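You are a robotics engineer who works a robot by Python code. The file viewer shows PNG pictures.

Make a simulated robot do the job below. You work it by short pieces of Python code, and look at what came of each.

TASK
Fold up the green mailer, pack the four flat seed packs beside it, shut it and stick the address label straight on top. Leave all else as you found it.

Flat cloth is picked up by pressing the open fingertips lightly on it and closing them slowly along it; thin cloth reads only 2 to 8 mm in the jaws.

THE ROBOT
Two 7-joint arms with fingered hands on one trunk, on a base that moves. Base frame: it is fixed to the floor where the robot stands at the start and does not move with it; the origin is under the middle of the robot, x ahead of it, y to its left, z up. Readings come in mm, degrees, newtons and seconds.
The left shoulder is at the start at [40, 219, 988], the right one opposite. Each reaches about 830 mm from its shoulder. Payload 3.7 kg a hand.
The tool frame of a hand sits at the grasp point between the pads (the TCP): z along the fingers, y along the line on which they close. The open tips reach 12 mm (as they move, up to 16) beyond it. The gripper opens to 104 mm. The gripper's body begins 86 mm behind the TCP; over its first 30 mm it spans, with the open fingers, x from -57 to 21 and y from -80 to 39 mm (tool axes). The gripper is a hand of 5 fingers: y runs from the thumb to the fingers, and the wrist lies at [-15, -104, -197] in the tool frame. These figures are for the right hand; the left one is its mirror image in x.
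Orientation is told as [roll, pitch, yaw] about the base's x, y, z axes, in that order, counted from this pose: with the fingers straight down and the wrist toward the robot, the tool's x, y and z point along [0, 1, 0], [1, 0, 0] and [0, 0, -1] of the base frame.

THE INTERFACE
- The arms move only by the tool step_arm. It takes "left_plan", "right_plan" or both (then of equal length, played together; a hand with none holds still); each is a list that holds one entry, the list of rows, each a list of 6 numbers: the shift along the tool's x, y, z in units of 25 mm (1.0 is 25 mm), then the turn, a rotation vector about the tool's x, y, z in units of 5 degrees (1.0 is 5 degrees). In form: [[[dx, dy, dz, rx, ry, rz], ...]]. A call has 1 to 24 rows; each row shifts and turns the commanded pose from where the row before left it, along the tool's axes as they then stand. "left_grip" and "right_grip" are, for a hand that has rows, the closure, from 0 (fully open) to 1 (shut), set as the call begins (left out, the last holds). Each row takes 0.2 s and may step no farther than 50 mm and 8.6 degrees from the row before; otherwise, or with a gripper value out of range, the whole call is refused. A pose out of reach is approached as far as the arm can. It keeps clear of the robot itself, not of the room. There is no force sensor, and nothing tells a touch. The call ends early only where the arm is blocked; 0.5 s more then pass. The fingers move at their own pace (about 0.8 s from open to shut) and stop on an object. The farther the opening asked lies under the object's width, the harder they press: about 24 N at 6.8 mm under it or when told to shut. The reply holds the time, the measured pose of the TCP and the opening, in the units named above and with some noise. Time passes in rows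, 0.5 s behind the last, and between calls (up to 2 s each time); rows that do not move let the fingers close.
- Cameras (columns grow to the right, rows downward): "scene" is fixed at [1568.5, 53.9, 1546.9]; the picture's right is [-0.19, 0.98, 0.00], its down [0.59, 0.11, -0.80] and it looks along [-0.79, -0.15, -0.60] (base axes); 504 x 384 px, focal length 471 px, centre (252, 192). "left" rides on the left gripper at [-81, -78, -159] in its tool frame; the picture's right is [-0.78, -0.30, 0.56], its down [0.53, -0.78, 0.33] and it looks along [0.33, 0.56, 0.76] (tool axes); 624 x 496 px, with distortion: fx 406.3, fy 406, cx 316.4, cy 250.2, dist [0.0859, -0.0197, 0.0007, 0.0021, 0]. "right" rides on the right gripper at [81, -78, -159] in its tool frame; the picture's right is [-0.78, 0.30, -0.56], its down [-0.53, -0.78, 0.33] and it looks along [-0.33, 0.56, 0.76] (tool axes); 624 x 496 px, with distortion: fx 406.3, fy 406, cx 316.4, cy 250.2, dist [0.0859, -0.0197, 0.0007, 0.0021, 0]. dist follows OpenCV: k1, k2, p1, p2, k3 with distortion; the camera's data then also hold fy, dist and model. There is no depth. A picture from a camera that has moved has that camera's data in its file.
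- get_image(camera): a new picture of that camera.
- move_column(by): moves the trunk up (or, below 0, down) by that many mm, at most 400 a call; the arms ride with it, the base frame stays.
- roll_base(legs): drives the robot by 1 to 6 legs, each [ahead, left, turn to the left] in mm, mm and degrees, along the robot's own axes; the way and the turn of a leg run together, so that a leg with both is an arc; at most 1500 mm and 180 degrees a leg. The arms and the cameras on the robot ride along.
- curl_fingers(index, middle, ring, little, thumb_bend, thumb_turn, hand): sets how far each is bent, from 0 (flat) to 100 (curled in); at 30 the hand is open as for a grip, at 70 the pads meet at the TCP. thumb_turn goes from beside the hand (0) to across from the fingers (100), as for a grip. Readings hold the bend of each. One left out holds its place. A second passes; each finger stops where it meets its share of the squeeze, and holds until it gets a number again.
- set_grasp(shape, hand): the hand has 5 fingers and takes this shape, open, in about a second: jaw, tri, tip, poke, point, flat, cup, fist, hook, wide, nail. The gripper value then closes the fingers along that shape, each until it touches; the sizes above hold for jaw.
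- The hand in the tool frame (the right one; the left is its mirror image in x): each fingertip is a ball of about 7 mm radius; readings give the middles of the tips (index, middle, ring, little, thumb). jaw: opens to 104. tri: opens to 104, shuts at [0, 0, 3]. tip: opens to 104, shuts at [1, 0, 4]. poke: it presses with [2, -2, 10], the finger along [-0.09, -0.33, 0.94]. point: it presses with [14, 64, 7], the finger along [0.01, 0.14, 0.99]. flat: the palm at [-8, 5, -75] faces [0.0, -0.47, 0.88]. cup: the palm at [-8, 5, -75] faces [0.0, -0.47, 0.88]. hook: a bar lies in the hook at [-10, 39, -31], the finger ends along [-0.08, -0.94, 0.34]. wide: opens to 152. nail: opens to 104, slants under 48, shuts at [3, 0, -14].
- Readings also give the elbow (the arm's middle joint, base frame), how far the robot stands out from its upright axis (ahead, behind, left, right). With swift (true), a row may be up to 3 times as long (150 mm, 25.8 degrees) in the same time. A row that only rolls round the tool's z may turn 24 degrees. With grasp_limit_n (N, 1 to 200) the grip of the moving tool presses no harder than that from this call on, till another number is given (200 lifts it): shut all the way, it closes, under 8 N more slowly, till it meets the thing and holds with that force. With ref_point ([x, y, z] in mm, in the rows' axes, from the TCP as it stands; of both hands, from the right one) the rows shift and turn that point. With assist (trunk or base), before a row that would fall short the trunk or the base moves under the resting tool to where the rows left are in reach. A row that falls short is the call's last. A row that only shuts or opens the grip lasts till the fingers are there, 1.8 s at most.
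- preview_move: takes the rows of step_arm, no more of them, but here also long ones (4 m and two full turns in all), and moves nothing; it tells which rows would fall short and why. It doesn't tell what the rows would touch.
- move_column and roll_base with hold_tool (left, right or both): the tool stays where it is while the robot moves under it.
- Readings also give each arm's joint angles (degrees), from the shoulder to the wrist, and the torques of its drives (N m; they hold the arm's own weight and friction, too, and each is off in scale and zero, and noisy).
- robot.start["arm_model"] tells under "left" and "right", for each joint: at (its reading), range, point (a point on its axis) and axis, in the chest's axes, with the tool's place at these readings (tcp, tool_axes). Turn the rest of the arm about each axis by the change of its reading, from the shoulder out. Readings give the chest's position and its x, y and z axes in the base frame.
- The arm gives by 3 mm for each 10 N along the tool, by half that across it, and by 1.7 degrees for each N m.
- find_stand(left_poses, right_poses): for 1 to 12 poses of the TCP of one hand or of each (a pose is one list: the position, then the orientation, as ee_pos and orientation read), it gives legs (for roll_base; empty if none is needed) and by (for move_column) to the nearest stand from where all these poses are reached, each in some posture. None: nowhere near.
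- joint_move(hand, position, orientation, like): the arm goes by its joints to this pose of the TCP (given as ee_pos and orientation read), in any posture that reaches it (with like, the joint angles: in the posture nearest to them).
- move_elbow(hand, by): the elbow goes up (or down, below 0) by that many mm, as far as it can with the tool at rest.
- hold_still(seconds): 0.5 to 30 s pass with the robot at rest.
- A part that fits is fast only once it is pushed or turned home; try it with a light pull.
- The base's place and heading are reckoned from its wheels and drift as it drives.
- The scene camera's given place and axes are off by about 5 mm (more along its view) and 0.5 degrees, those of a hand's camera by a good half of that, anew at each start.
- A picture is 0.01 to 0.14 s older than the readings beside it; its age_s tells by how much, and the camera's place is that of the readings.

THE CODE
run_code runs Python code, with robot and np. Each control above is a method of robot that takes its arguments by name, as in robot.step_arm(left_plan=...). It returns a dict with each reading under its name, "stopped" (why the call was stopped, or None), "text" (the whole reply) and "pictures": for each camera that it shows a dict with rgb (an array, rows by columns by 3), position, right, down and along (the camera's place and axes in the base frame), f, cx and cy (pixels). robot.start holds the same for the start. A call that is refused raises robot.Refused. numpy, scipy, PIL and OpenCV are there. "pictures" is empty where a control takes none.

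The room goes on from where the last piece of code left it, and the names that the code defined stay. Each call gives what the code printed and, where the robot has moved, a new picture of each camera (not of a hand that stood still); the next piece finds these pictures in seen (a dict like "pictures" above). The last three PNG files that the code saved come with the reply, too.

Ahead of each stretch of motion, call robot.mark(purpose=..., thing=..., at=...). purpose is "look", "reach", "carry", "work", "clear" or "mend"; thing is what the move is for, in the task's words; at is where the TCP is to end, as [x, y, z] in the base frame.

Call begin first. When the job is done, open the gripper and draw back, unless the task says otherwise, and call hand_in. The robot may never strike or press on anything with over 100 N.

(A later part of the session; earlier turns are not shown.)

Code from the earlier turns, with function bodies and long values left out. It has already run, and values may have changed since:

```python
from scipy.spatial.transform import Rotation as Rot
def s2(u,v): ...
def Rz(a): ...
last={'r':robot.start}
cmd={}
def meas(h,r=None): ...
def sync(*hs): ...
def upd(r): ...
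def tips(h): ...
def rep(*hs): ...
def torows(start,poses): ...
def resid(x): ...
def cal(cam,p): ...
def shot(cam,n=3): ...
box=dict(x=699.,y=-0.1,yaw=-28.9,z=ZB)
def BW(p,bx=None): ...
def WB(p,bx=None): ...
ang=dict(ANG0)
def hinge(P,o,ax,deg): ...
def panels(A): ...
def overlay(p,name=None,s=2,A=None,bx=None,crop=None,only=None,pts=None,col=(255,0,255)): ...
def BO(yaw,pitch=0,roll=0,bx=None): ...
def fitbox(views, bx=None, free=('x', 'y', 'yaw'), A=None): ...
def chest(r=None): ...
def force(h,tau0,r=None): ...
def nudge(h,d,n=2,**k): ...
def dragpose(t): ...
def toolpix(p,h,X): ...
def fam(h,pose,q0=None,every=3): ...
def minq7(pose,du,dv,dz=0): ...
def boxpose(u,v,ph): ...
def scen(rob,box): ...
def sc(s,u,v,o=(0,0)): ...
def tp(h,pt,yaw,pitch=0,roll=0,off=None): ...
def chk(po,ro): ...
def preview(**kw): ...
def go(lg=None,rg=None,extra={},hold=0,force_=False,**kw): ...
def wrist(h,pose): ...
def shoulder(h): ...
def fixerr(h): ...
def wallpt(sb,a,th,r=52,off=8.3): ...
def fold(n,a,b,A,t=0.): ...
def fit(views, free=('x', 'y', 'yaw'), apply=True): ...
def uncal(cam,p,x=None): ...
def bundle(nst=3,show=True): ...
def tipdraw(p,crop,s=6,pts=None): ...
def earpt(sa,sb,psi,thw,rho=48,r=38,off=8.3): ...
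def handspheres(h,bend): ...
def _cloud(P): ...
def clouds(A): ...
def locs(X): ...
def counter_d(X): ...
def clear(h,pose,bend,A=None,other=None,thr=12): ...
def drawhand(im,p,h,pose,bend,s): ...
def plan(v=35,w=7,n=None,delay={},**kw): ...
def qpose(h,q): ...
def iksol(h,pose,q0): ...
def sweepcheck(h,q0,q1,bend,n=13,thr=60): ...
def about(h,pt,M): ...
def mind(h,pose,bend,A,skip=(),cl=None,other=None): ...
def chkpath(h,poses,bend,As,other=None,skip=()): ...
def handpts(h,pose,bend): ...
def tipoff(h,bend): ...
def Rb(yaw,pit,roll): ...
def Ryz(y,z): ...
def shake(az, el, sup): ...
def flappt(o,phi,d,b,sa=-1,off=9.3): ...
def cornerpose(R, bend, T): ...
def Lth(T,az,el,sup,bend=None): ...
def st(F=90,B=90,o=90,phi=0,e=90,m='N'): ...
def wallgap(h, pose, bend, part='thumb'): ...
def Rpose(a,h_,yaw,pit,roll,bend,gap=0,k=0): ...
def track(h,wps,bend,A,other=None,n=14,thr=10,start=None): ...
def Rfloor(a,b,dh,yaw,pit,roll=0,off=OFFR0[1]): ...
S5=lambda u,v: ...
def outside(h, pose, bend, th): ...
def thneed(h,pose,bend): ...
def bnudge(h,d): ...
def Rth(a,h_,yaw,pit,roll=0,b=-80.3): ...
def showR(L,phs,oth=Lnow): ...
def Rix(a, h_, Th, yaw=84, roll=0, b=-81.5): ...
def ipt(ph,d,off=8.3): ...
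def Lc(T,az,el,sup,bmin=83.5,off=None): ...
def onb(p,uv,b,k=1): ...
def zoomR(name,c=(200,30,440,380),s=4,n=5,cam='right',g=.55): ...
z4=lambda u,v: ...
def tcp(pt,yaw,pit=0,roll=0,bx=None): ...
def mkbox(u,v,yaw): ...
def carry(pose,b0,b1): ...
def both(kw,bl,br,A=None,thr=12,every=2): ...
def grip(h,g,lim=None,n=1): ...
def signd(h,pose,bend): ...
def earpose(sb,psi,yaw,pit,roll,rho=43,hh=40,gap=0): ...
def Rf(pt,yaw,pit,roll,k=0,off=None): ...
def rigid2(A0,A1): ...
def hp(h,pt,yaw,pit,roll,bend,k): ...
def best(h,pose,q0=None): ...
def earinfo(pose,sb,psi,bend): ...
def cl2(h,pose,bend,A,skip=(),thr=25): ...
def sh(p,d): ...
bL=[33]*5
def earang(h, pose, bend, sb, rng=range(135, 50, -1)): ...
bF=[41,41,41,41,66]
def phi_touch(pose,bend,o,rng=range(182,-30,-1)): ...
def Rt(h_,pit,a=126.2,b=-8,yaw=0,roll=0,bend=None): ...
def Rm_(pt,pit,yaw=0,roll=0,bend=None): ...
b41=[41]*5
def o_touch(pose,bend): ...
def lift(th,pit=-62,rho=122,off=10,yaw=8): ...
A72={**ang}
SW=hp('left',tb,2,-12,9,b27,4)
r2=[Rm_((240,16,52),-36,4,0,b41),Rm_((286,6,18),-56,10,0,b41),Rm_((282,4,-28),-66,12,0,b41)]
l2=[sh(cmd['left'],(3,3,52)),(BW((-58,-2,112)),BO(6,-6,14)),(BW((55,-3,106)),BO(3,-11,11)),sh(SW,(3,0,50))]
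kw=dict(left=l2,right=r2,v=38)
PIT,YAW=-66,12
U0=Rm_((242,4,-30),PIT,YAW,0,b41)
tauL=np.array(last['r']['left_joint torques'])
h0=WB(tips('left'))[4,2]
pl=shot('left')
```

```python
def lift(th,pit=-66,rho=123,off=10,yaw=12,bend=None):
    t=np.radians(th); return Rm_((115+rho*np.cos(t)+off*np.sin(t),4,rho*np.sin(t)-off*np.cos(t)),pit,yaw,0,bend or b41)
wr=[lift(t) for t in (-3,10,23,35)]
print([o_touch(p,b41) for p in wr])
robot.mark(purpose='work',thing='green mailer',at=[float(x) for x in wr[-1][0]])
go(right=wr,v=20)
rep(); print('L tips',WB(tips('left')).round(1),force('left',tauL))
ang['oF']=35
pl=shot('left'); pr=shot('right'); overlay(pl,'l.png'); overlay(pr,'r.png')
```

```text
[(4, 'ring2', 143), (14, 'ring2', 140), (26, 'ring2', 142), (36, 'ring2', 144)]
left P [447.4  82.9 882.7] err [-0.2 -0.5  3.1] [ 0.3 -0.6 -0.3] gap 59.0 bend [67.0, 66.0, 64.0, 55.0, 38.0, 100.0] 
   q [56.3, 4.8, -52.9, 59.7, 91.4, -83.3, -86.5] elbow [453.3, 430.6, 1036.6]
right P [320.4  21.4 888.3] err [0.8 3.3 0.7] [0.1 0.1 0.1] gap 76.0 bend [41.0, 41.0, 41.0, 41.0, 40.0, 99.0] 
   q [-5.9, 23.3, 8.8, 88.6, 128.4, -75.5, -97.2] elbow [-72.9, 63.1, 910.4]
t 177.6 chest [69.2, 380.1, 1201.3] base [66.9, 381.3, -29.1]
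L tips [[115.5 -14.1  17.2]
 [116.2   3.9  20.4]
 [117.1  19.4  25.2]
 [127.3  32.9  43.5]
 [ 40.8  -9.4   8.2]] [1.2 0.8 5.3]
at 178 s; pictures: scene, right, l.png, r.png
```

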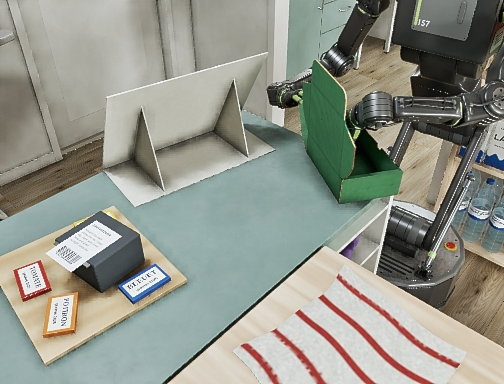

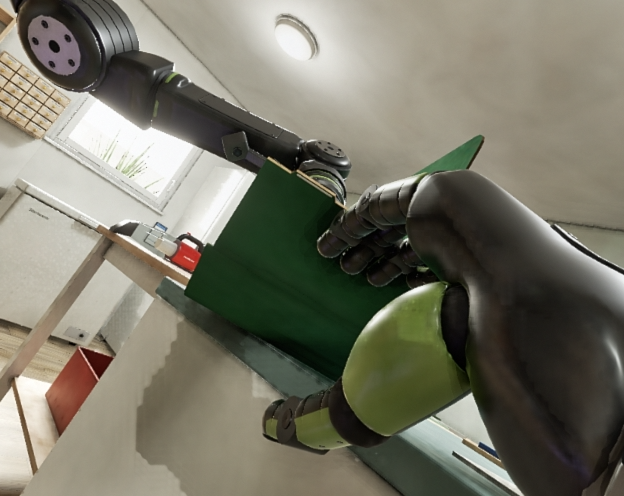

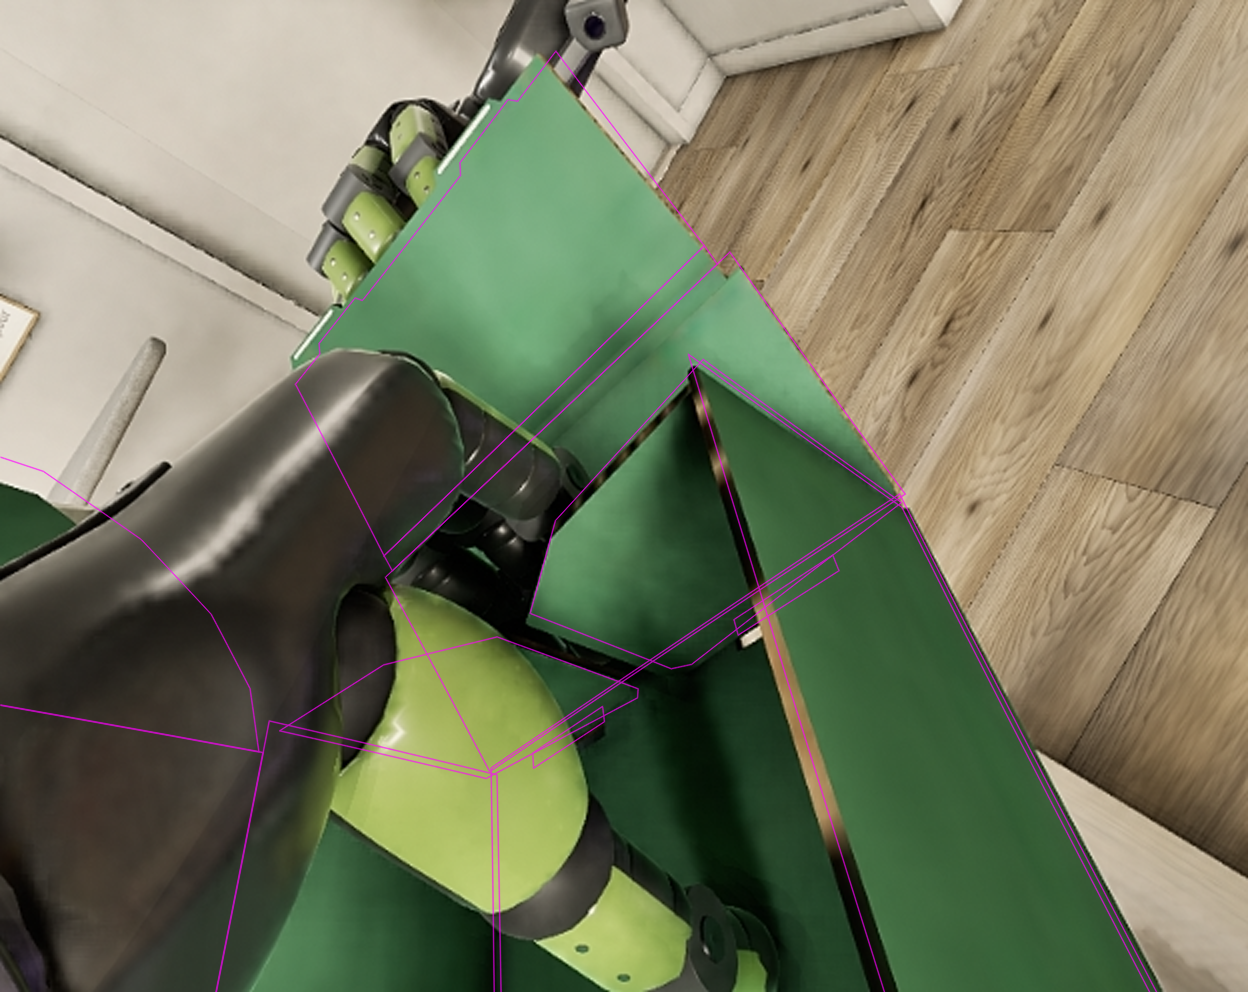

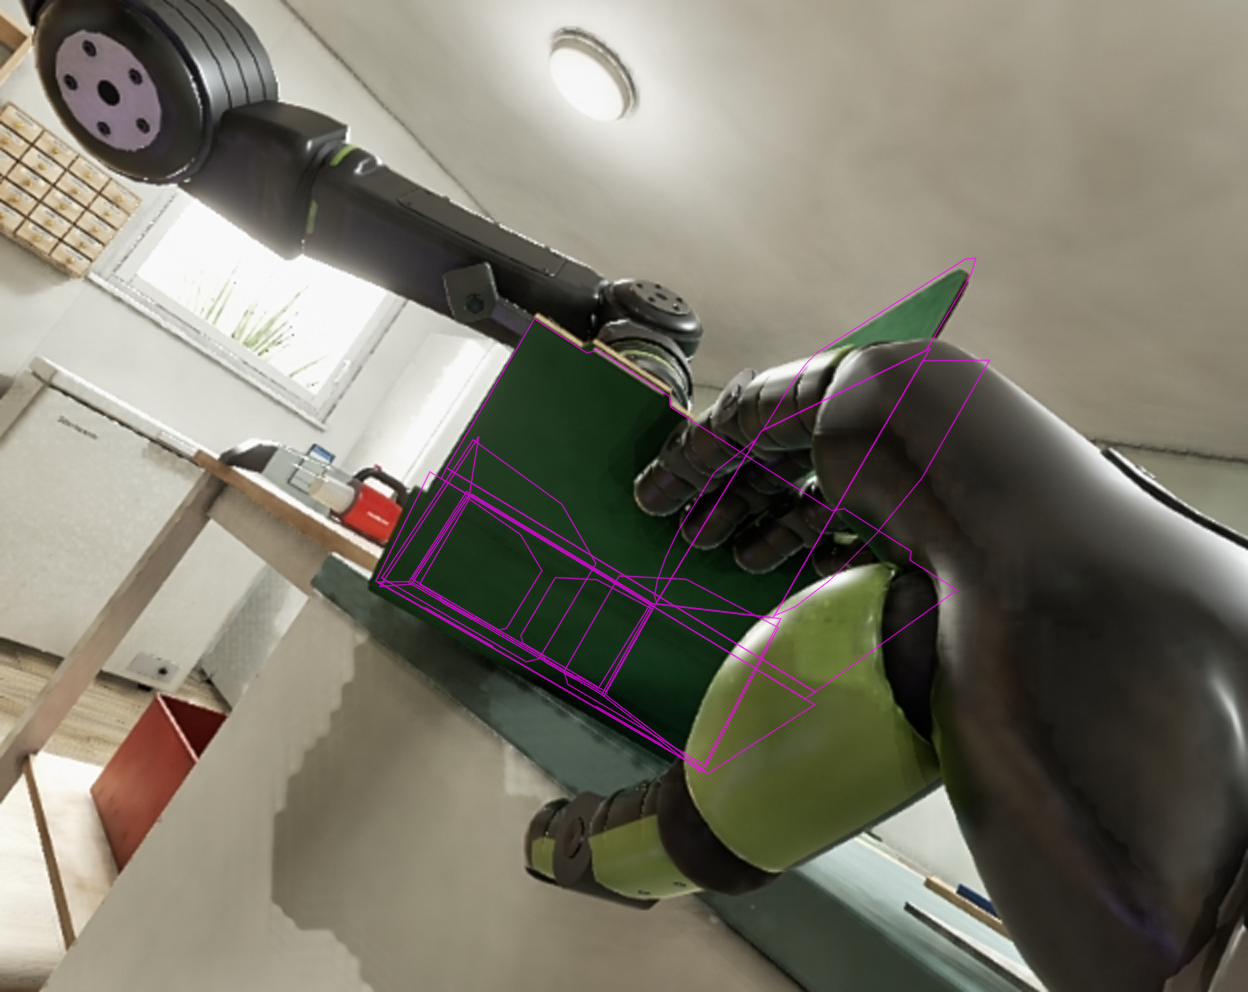

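```python
fit([(pl,[('i',256.8,-67.8,s2(538,56)),('o',184.3,-74.5,s2(738,268)),('base',115,-74.5,s2(905,508)),('F',112.6,-141.5,s2(693,370)),('i',256.8,67.8,s2(293,360))]),
     (pr,[('i',256.8,-67.8,s2(538,317)),('o',184.3,-74.5,s2(415,490)),('o',116,-74.5,s2(371,578))])],free=('x','y','yaw','oF','iF'))
Tth=tips('left')[4]; print(WB(Tth))
def pivL(dp,dz=0):
    ax=Rz(box['yaw'])@np.array([0,1.,0]); M=Rot.from_rotvec(ax*np.radians(dp)).as_matrix(); Tc=Tth+(cmd['left'][0]-meas('left')[0])
    return (Tc+M@(cmd['left'][0]-Tc)+[0,0,dz],M@cmd['left'][1])
b1=[67,66,64,55,29]
for dp in (0,-8,-16,-22,-27):
    Q=sh(pivL(dp),(0,0,3))
    th=next((t for t in range(20,92) if [s for s in clear('left',Q,b1,{**ang,'oF':t,'rF':5,'iF':5,'eBF':130,'eFF':130},thr=3) if 'oF' in s or 'iF' in s or 'rF' in s]),92)
    print(dp,earang('left',Q,b1,-1),earang('left',Q,b1,1),'flap max',th,[s for s in clear('left',Q,b1,{**ang,'eBF':90,'eFF':90},thr=16) if 'FF' not in s and 'BF' not in s],best('left',Q))
```

```text
res [ 6.2 -1.3  2.8 -0.4 -0.4 -0.4 -0.9 -0.9 -3.5 14.7 -1.2  0.8  2.7 -1.   3.6  2.8]
{'x': 548.8, 'y': 115.9, 'yaw': -156.6, 'oF': 30.2, 'iF': 14.7} local [-186.2   31. ] -127.8
[ 43.8 -11.7   8.2]
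0 (93, np.str_('index3'), 58, 16) (92, np.str_('middle3'), 72, 19) flap max 43 ['thumb2~base -3', 'index3~oF 6', 'thumb2~counter -0'] (array([ 74.,  10., -91.,  59., 129., -64., -94.]), 33, 35)
-8 (95, np.str_('index3'), 58, 27) (95, np.str_('ring3'), 56, 36) flap max 63 ['thumb2~base -2', 'index3~oF 15', 'thumb2~counter 0'] (array([ 68.,  10., -80.,  53., 128., -72., -98.]), 33, 34)
-16 (98, np.str_('index3'), 58, 36) (100, np.str_('ring3'), 56, 46) flap max 74 ['thumb2~base -2', 'thumb2~counter 1'] (array([  65.,    8.,  -73.,   47.,  130.,  -78., -102.]), 31, 33)
-22 (101, np.str_('index3'), 58, 43) (104, np.str_('ring3'), 56, 53) flap max 81 ['thumb2~base -1', 'thumb2~counter 1'] (array([  64.,    7.,  -72.,   40.,  135.,  -83., -105.]), 29, 32)
-27 (104, np.str_('index3'), 58, 49) (107, np.str_('ring3'), 57, 58) flap max 85 ['thumb2~base -1', 'wrist~oN 13', 'wrist~rN 13', 'wrist~iN 13', 'thumb2~counter 2'] (array([  63.,    4.,  -66.,   33.,  134.,  -88., -107.]), 27, 32)
at 178 s; pictures: none, as the robot has not moved
```

```python
wl=[sh(pivL(dp),(dp*0.11,0,0)) for dp in (-9,-18,-26)]
wr=[lift(t,rho=r_) for t,r_ in ((48,123),(62,122),(75,121),(86,120))]
po,ro=plan(left=wl,right=wr,v=18)
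for a_,b_ in zip(po['left'],po['right']): print(o_touch(b_,b41),clear('left',sh(a_,(0,0,3)),b1,{**ang,'oF':o_touch(b_,b41)[0]-6,'rF':7,'iF':7,'eBF':130,'eFF':130},(b_,b41),thr=12)[1:])
robot.mark(purpose='work',thing='green mailer',at=[float(x) for x in wr[-1][0]])
go(left=wl,right=wr,v=18)
rep(); print('L tips',WB(tips('left')).round(1),force('left',tauL))
ang.update(oF=80,rF=7,iF=8,eFF=103,eBF=106)
pl=shot('left'); pr=shot('right'); overlay(pl,'l.png'); overlay(pr,'r.png')
```

```text
(38, 'ring3', 139) ['index3~oF 8', 'thumb2~counter -0']
(45, 'ring3', 126) ['index3~oF 10', 'thumb2~counter 0']
(52, 'ring3', 125) ['thumb2~counter 0']
(60, 'ring3', 125) ['thumb2~counter 0']
(67, 'ring3', 125) ['thumb2~counter 1']
(74, 'ring3', 125) ['thumb2~counter 1']
(81, 'ring3', 124) ['thumb2~counter 1', 'middle1~other middle3 30']
(85, 'ring3', 124) ['index2~oF 12', 'index2~rF 12', 'thumb2~counter 1', 'middle1~other middle3 25']
left P [462.2  90.7 909.2] err [1.7 1.7 3.4] [ 0.6 -1.2 -0. ] gap 57.0 bend [68.0, 66.0, 65.0, 55.0, 38.0, 100.0] 
   q [57.1, 0.9, -41.0, 36.5, 107.4, -94.3, -101.3] elbow [444.5, 412.3, 1039.6]
right P [404.3  56.2 943.2] err [ 1.5  1.4 -1.1] [0.3 0.1 0.1] gap 75.7 bend [41.0, 41.0, 40.0, 41.0, 40.0, 99.0] 
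   q [3.3, 19.5, 0.9, 95.5, 119.8, -62.6, -86.5] elbow [-22.8, 58.4, 905.3]
t 179.6 chest [68.8, 379.8, 1199.8] base [66.9, 381.3, -29.1]
L tips [[100.2 -15.   48. ]
 [100.5   1.4  52.2]
 [ 98.1  17.3  57.8]
 [100.2  30.7  77.6]
 [ 40.5 -13.2   9.7]] [ 3.2 -0.4  6.2]
at 180 s; pictures: scene, right, left, l.png, r.png
```

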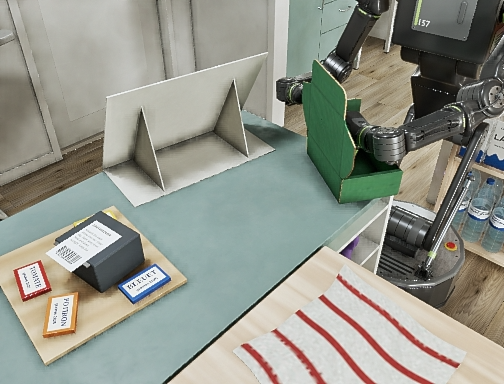

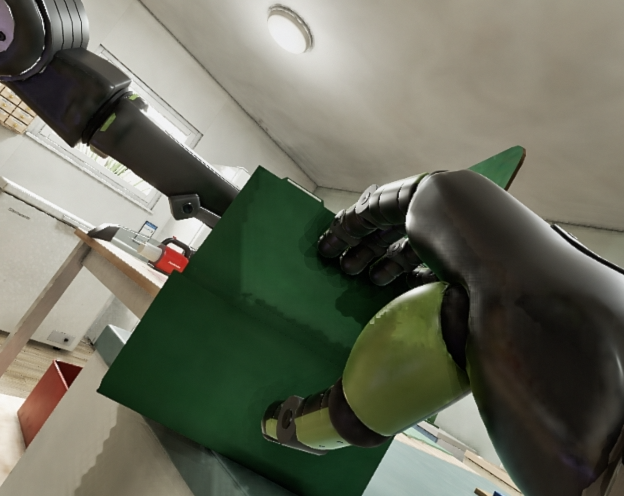

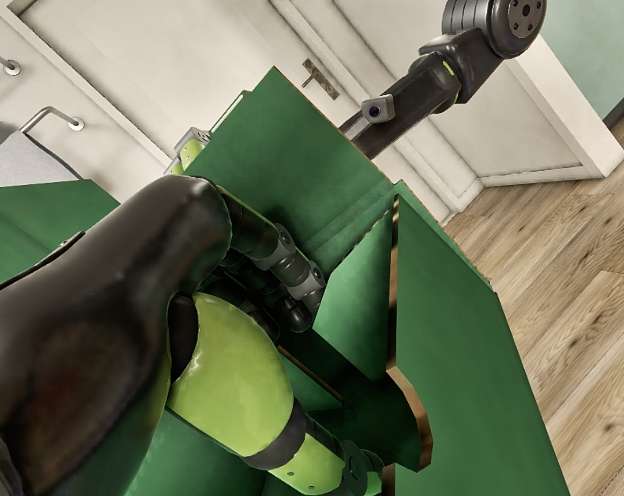

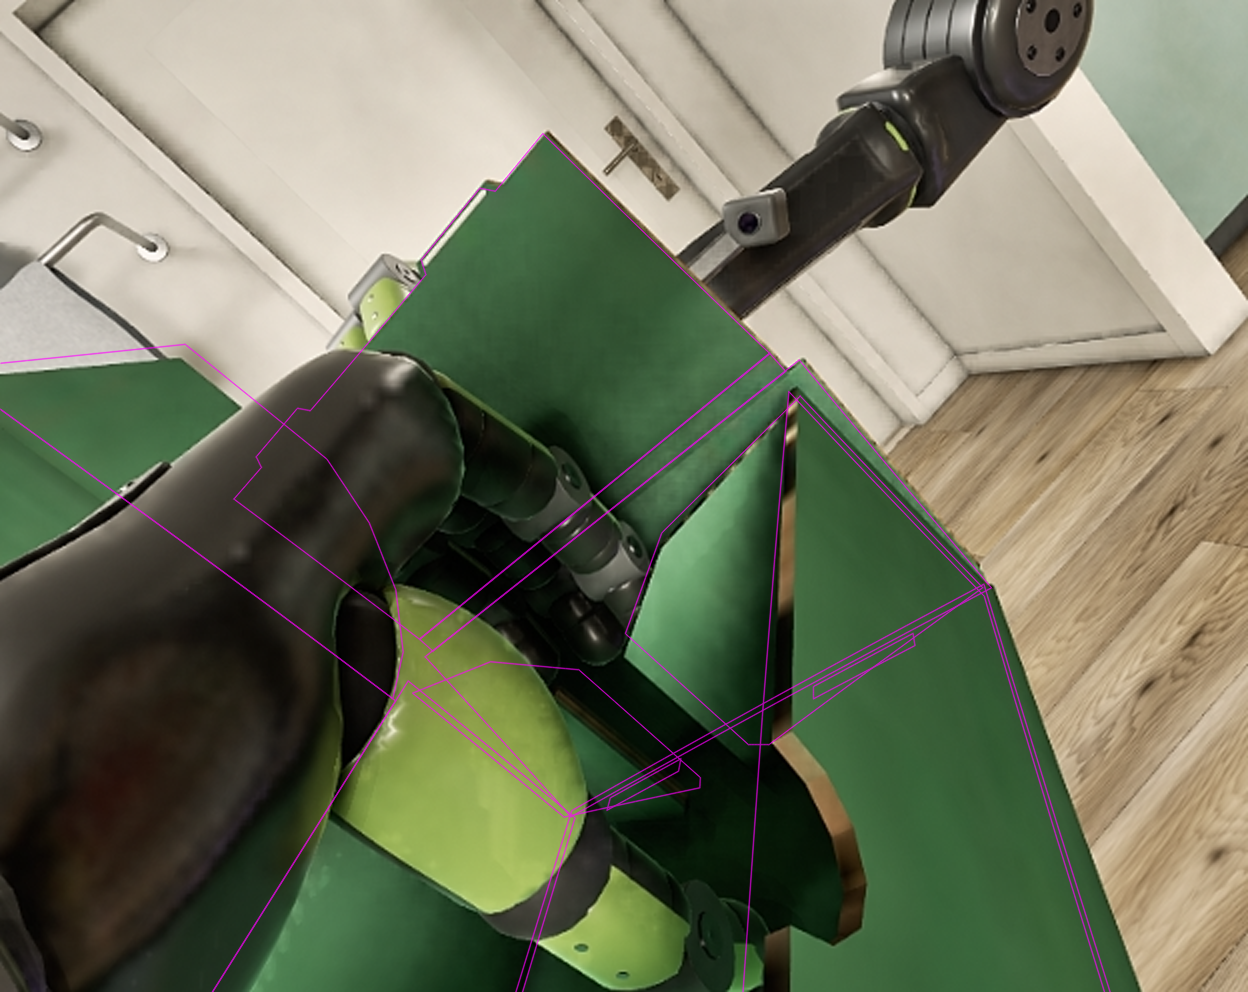

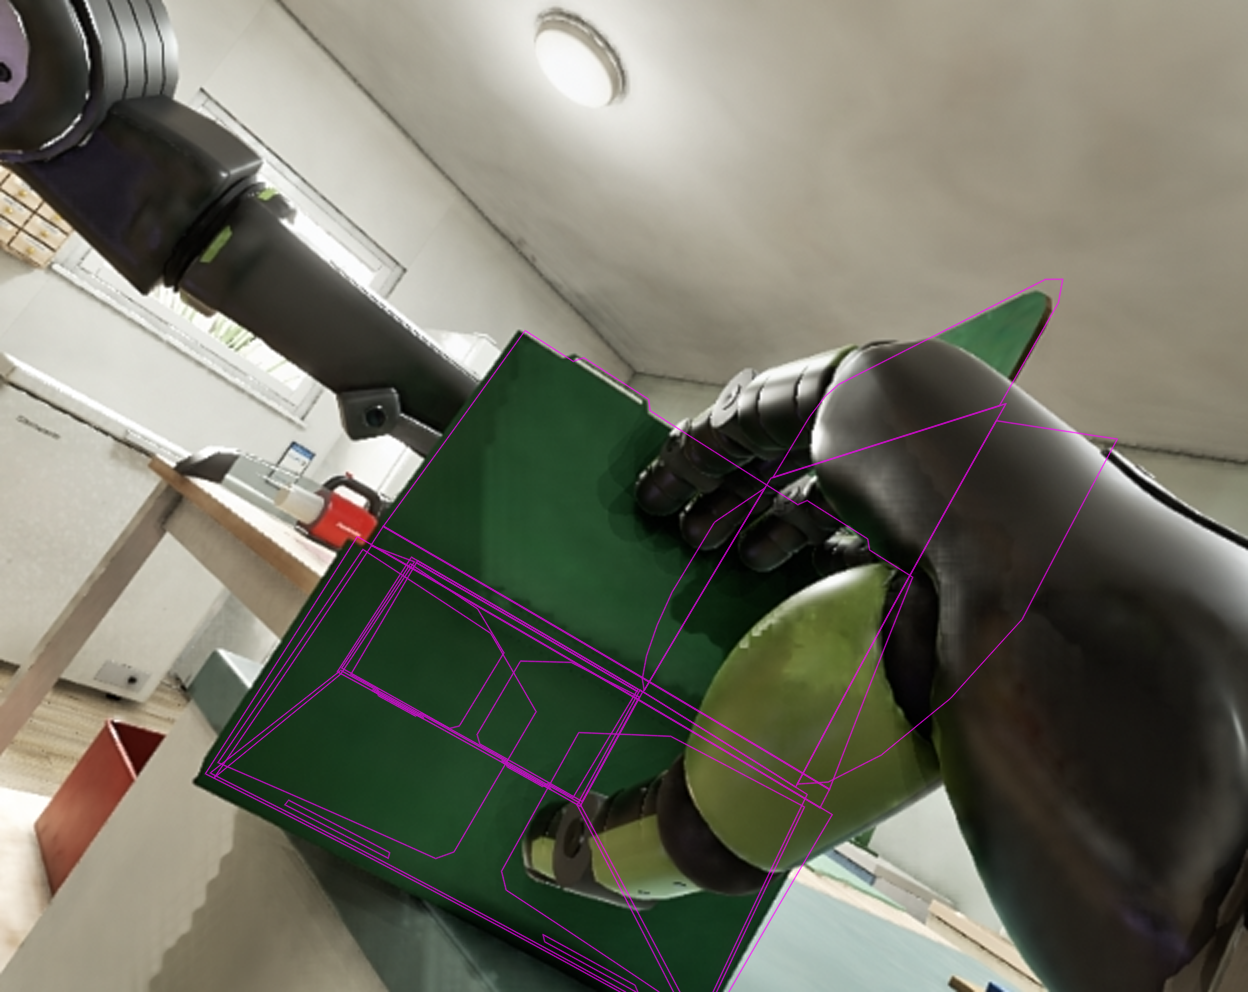

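```python
wr=[lift(74,rho=120),lift(63,rho=120)]
robot.mark(purpose='work',thing='green mailer',at=[float(x) for x in wr[-1][0]])
go(right=wr,v=25)
ang.update(oF=63,rF=1,iF=1)
pl=shot('left'); overlay(pl,'l.png')
bL=[33]*5; H1=hp('left',(-46,-8,7),10,3,16,bL,0)
l3=[(BW((66,-10,82)),BO(3,-32,10)),(BW((0,-6,112)),BO(6,-14,13)),(BW((-80,-8,104)),BO(9,0,15)),sh(H1,(0,0,50)),sh(H1,(0,0,4))]
print(WB(cmd['left'][0])); track('left',l3,bL,{**ang,'eFF':88,'eBF':88},other=(cmd['right'],b41),n=14,thr=14)
preview(left=l3,v=38,delay={'left':2})
```

```text
[ 91.7 -10.5  42.5]
[ 86. -10.  54.] ['thumb2~base 11', 'thumb2~counter 14']
[ 73. -10.  75.] []
[ 58. -10.  88.] []
[43. -9. 99.] []
[ 26.  -7. 107.] []
[  7.  -6. 112.] []
[-14.  -6. 112.] []
[-41.  -6. 110.] []
[-66.  -7. 107.] []
[-84.  -9. 102.] []
[-97. -12.  80.] []
[-100.  -13.   55.] []
[-100.  -13.   31.] []
[-100.  -13.   19.] ['index3~base 4', 'index3~counter 7']
rows 12 ['every row is in reach']
at 181 s; pictures: scene, right, l.png
```

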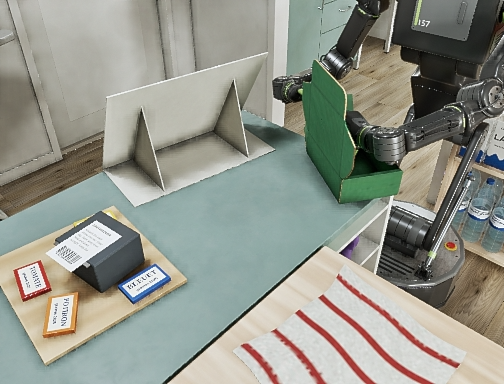

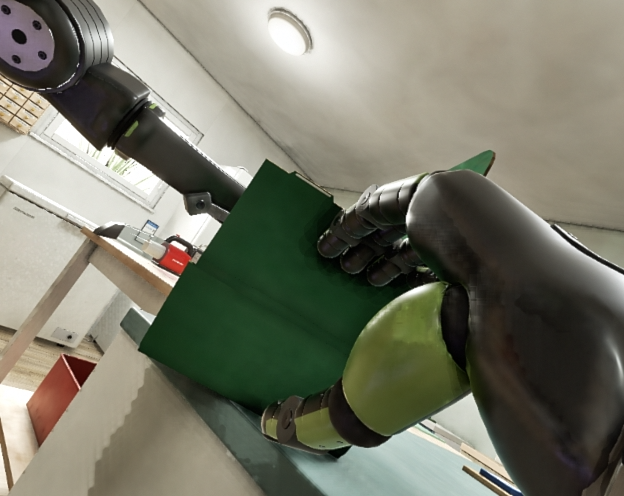

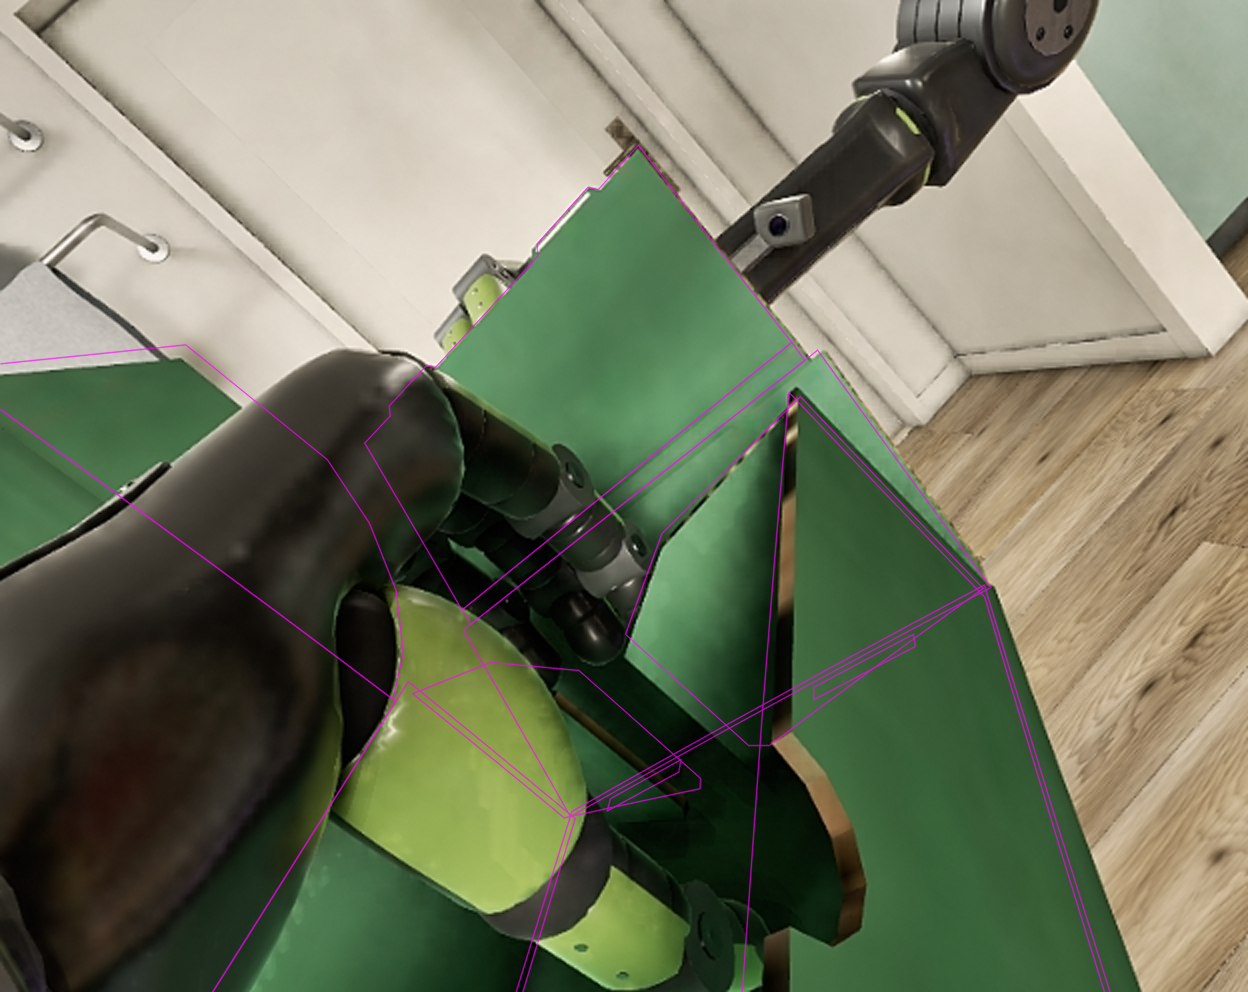

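```python
robot.mark(purpose='reach',thing='green mailer',at=[float(x) for x in l3[-1][0]])
go(left=l3,v=38,delay={'left':1},lg=0.37)
tauL=np.array(last['r']['left_joint torques']); h0=WB(tips('left'))[0,2]; print('L tips',WB(tips('left')).round(1))
go(left=[bnudge('left',(0,0,-(h0-5.5)-4.0))],n=2)
rep(); print('L tips',WB(tips('left')).round(1),force('left',tauL))
ang.update(eFF=88,eBF=88)
pl=shot('left'); pr=shot('right'); overlay(pl,'l.png'); overlay(pr,'r.png')
```

```text
L tips [[ -63.4  -10.7    8.1]
 [ -58.     6.2   14.3]
 [ -54.5   22.5   21.4]
 [ -55.3   33.2   41.8]
 [-145.9  -20.8   16.3]]
left P [636.8 168.3 877.2] err [1.5 1.1 1.5] [ 0.4  0.1 -0.2] gap 96.9 bend [32.0, 33.0, 33.0, 34.0, 33.0, 98.0] 
   q [64.6, 13.6, -50.5, 43.7, 85.6, -83.6, -104.3] elbow [490.6, 465.4, 1078.7]
right P [362.6  40.7 928.4] err [1.1 3.8 0.8] [0.2 0.4 0.2] gap 75.7 bend [41.0, 41.0, 41.0, 41.0, 40.0, 99.0] 
   q [-2.4, 22.3, 5.3, 95.9, 124.4, -66.8, -89.8] elbow [-57.5, 59.6, 909.3]
t 185.4 chest [70.5, 380.1, 1201.7] base [66.9, 381.3, -29.1]
L tips [[ -47.1   -9.4    5.1]
 [ -49.8    6.6   10.3]
 [ -50.1   22.9   16.9]
 [ -52.8   31.9   38.7]
 [-156.1  -21.8   13.8]] [1.3 0.7 1.8]
at 185 s; pictures: scene, left, l.png, r.png
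```

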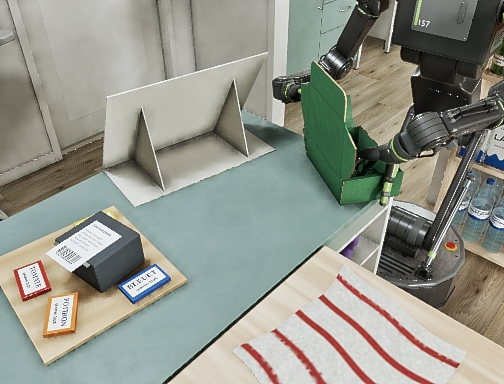

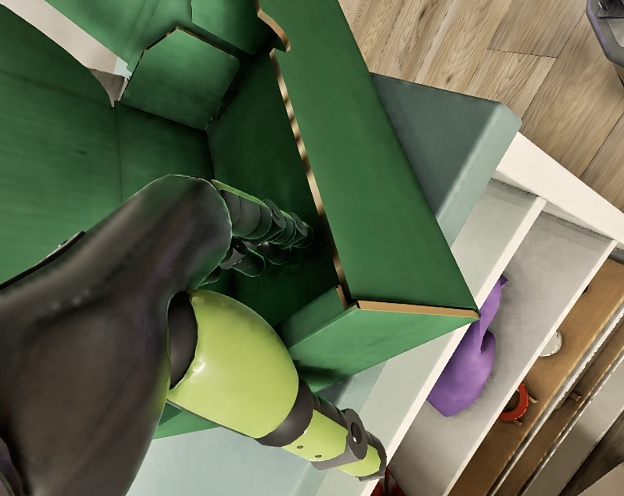

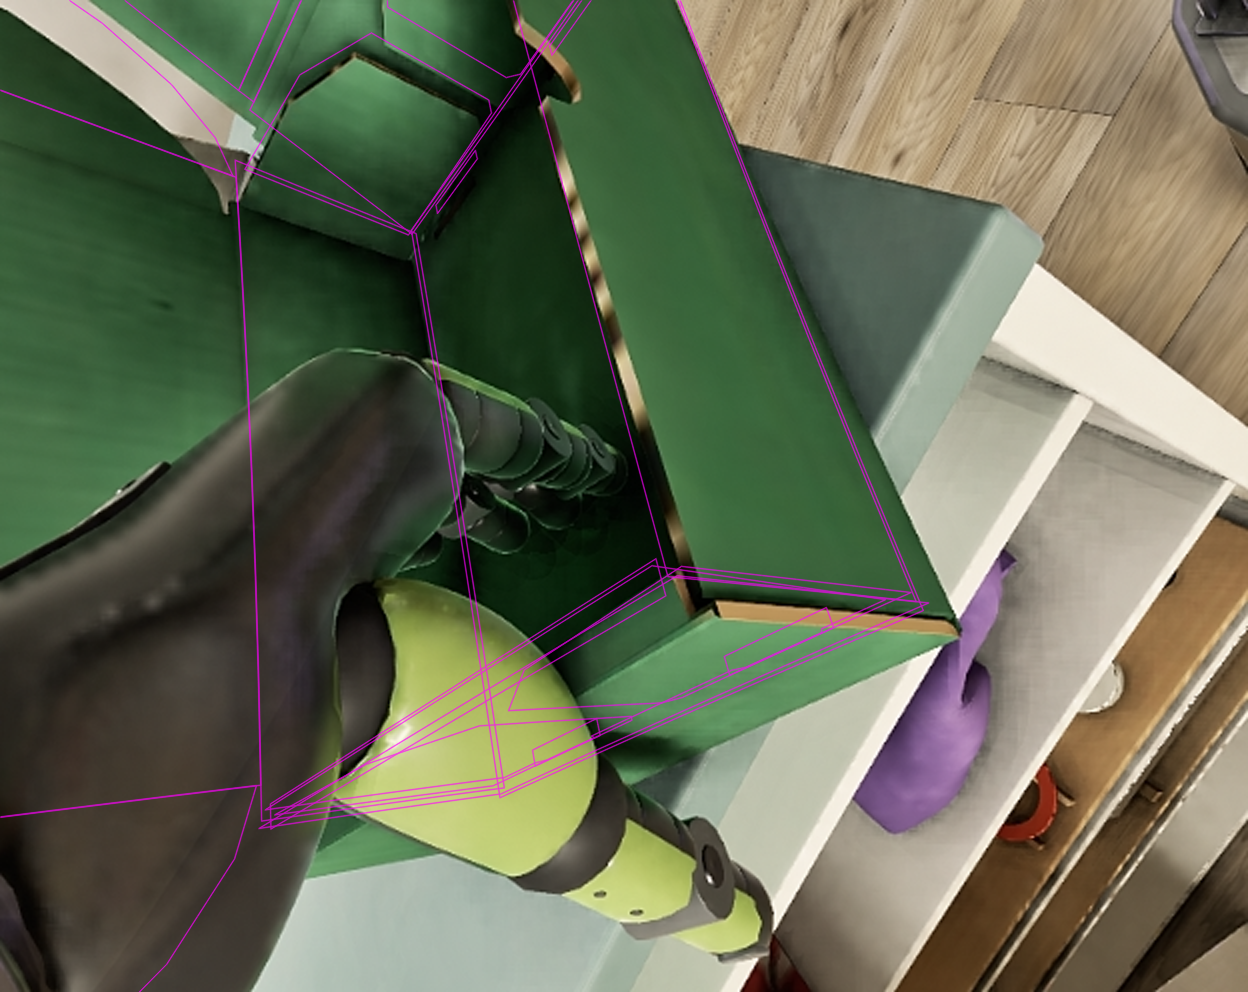

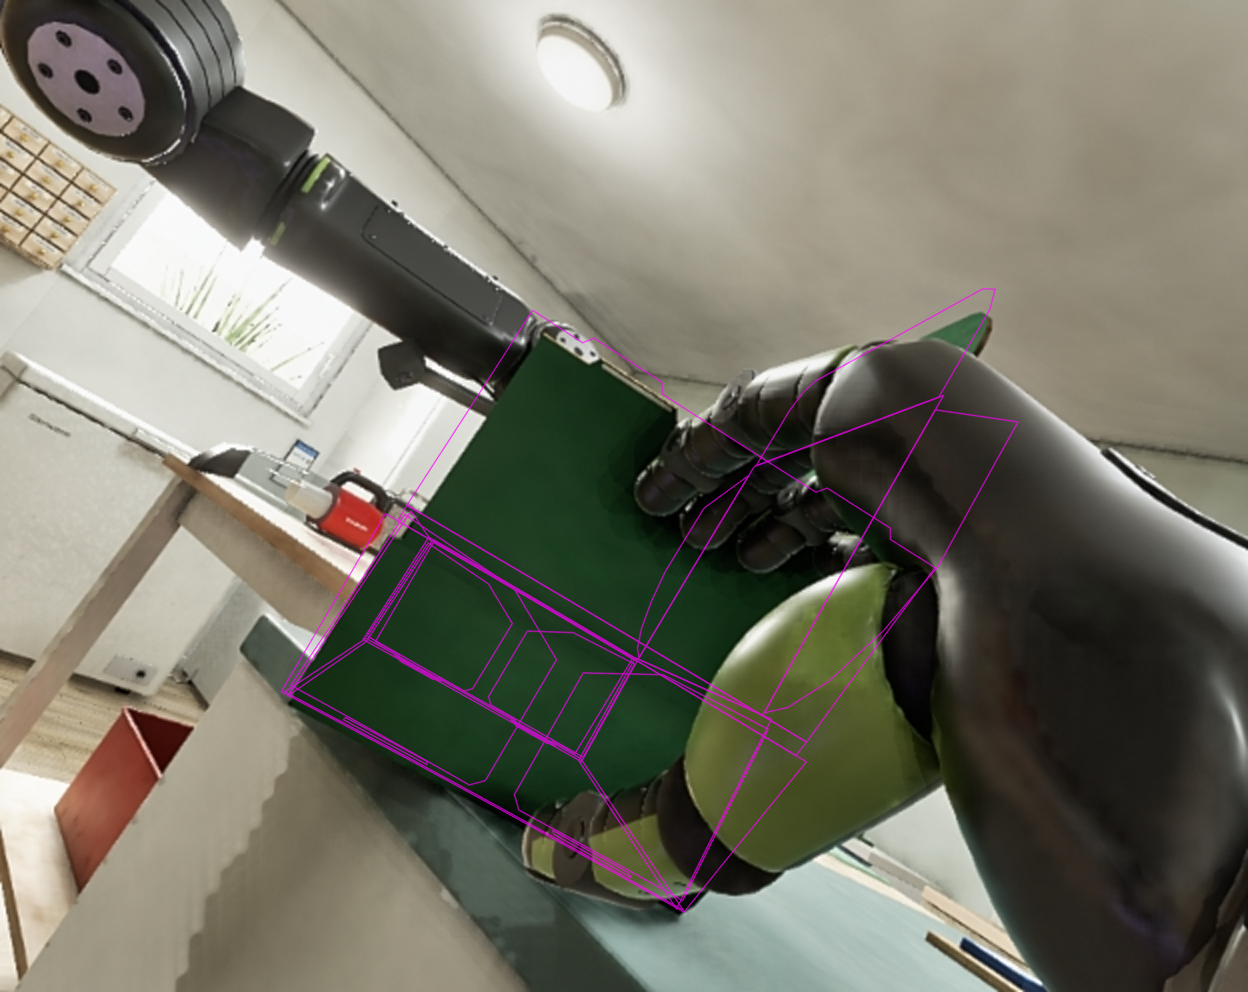

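```python
fit([(pl,[('o',-184.3,-74.5,s2(716,606)),('o',-116,-74.5,s2(952,626)),('base',112.6,73.5,s2(412,259)),('B',112.6,143,s2(238,203)),('e',180.8,124,s2(354,55))]),
     (pr,[('i',256.8,-67.8,s2(543,335)),('o',184.3,-74.5,s2(406,532)),('o',116,-74.5,s2(290,698))])],free=('x','y','yaw','oF','iF','eBF'))
overlay(pl,'l.png'); overlay(pr,'r.png')
print('L tips',WB(tips('left')).round(1)); print('R tips',WB(tips('right')).round(1))
```

```text
res [-2.1  0.2  3.9 -0.3 -1.1  1.2 -3.8 -4.5  5.8 -0.5  2.   1.2 -2.6 -1.4  3.8 -1.1]
{'x': 556.3, 'y': 119.0, 'yaw': -154.3, 'oF': 61.1, 'iF': -4.7, 'eBF': 85.4} local [-181.1   37.4] -125.5
L tips [[ -39.3   -8.     5.1]
 [ -41.4    8.1   10.3]
 [ -41.    24.4   16.9]
 [ -43.4   33.5   38.7]
 [-148.7  -16.1   13.8]]
R tips [[188.  -22.2 104.5]
 [185.1  -6.2 103. ]
 [185.4  11.6 106.5]
 [194.7  29.  113.7]
 [223.9 -10.8  21.4]]
at 185 s; pictures: l.png, r.png
```

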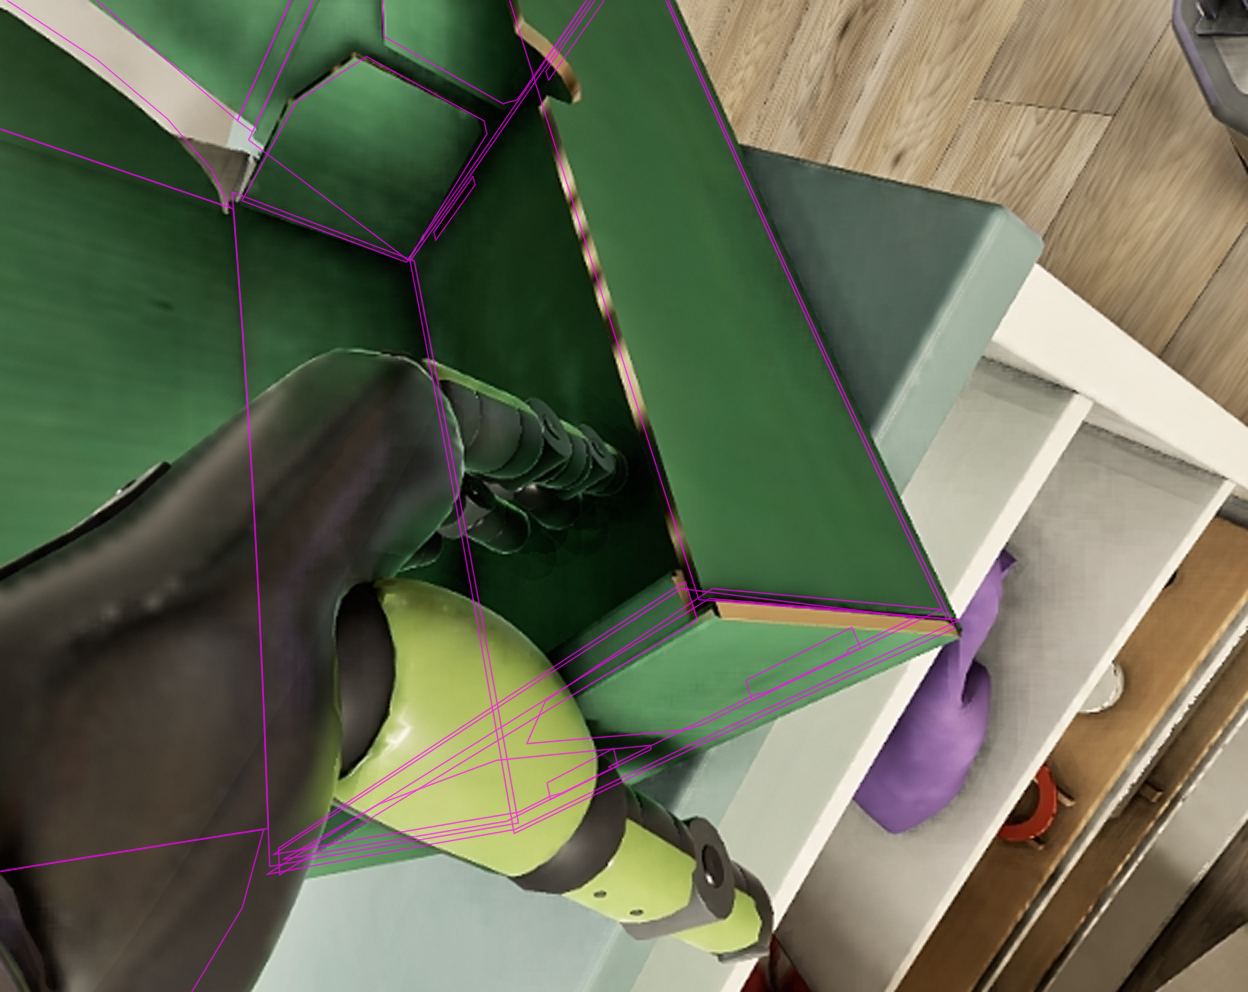

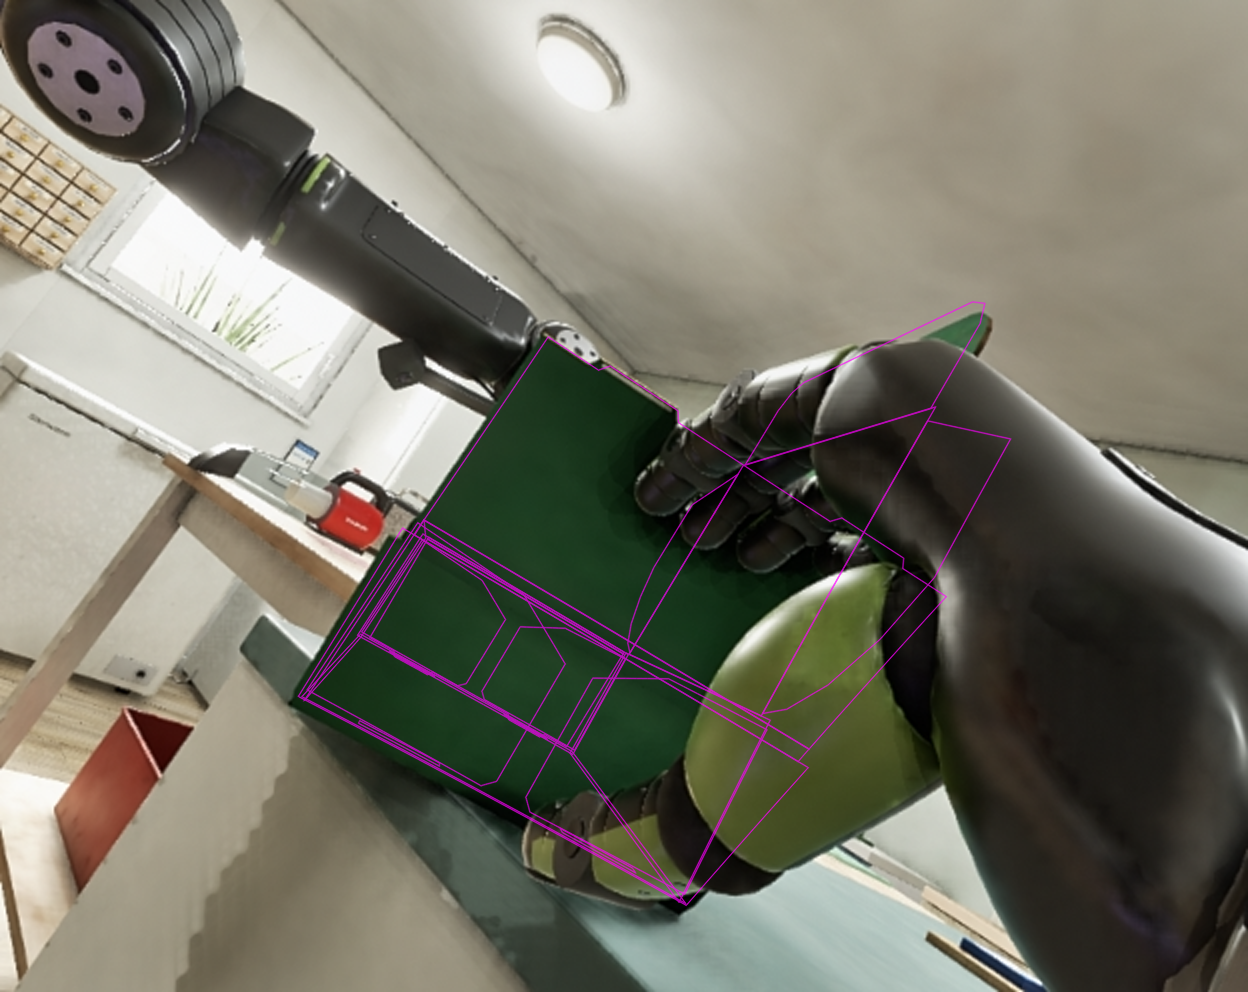

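```python
robot.mark(purpose='work',thing='green mailer',at=[float(x) for x in Rt(54,-38,yaw=6)[0]])
upd(robot.curl_fingers(thumb_bend=66,hand='right')); rep('right'); print(np.array(last['r']['right_fingertips']))
def go2(h_fast,d_fast,nf=2,**kw):
    # one hand follows kw, the other makes a small shift within the first nf rows
    po,ro=plan(**kw); h=next(iter(ro)); n=len(ro[h]); t=chk(po,ro)[1]; assert t==['every row is in reach'] and n<=24,(n,t)
    d=bnudge(h_fast,d_fast); rl=torows(cmd[h_fast],[(cmd[h_fast][0]+(d[0]-cmd[h_fast][0])*min(1,(i+1)/nf),d[1]) for i in range(n)])
    r=upd(robot.step_arm(**{h_fast+'_plan':[[list(map(float,x)) for x in rl]],h+'_plan':[[list(map(float,x)) for x in ro[h]]]})); cmd[h_fast]=d; cmd[h]=po[h][-1]; print(r['stopped'])
sync('right')
wr=[lift(74,rho=118,bend=bF),lift(88,rho=115,bend=bF,yaw=11),Rt(55,-60,a=127,yaw=9),Rt(55,-48,a=127,yaw=7),Rt(54,-38,a=127,yaw=6)]
for p in wr: print(WB(p[0]+tipoff('right',bF)@p[1].T).round()[[1,4]].tolist(),phi_touch(p,bF,90))
go2('left',(0,0,-2.5),right=wr,v=18,w=5.5)
rep(); print('R tips',WB(tips('right')).round(1)); print(force('left',tauL))
ang.update(oF=90,rF=38,iF=38,eFF=90,eBF=90)
pl=shot('left'); pr=shot('right'); overlay(pl,'l.png'); overlay(pr,'r.png')
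```

```text
right P [362.8  40.7 928.4] err [1.3 3.8 0.8] [0.2 0.4 0.1] gap 44.1 bend [41.0, 41.0, 41.0, 41.0, 67.0, 99.0] 
   q [-2.3, 22.3, 5.2, 95.8, 124.4, -66.8, -89.8] elbow [-57.5, 59.6, 909.3]
t 186.3 chest [70.5, 380.2, 1201.6] base [66.9, 381.3, -29.1]
[[  5.4  44.8   3.7]
 [-10.9  43.6   4.3]
 [-28.3  45.5  -0.2]
 [-43.8  47.2 -14.3]
 [  2.7 -14.5   4.5]]
[[157.0, 4.0, 111.0], [184.0, -2.0, 59.0]] None
[[129.0, 4.0, 115.0], [156.0, -2.0, 63.0]] (-7, 'ring3', 45)
[[95.0, -2.0, 103.0], [127.0, -8.0, 55.0]] (44, 'middle3', 34)
[[86.0, -2.0, 96.0], [127.0, -8.0, 55.0]] (62, 'middle3', 34)
[[80.0, -2.0, 88.0], [127.0, -8.0, 54.0]] (78, 'middle3', 34)
None
left P [633.1 168.6 874.6] err [-2.2  1.4  1.4] [ 0.2  0.4 -0.5] gap 97.9 bend [30.0, 33.0, 33.0, 34.0, 34.0, 98.0] 
   q [64.3, 13.7, -50.4, 43.7, 85.7, -83.6, -104.6] elbow [489.1, 467.7, 1080.1]
right P [446.4  73.8 929. ] err [ 1.2 -1.6  0.9] [-0.2 -0.5 -0.5] gap 43.8 bend [41.0, 41.0, 42.0, 41.0, 67.0, 99.0] 
   q [15.2, 31.8, -18.6, 106.5, 84.8, -47.5, -47.6] elbow [-2.9, -15.2, 942.8]
t 189.1 chest [69.7, 381.0, 1200.6] base [66.9, 381.4, -29.1]
R tips [[ 81.9 -16.1  90.5]
 [ 80.3  -1.   90.1]
 [ 80.5  17.6  94.3]
 [ 86.4  33.6 106.5]
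 [127.4  -8.6  53.2]]
[-0.4  0.7  3.6]
at 189 s; pictures: scene, right, l.png, r.png
```

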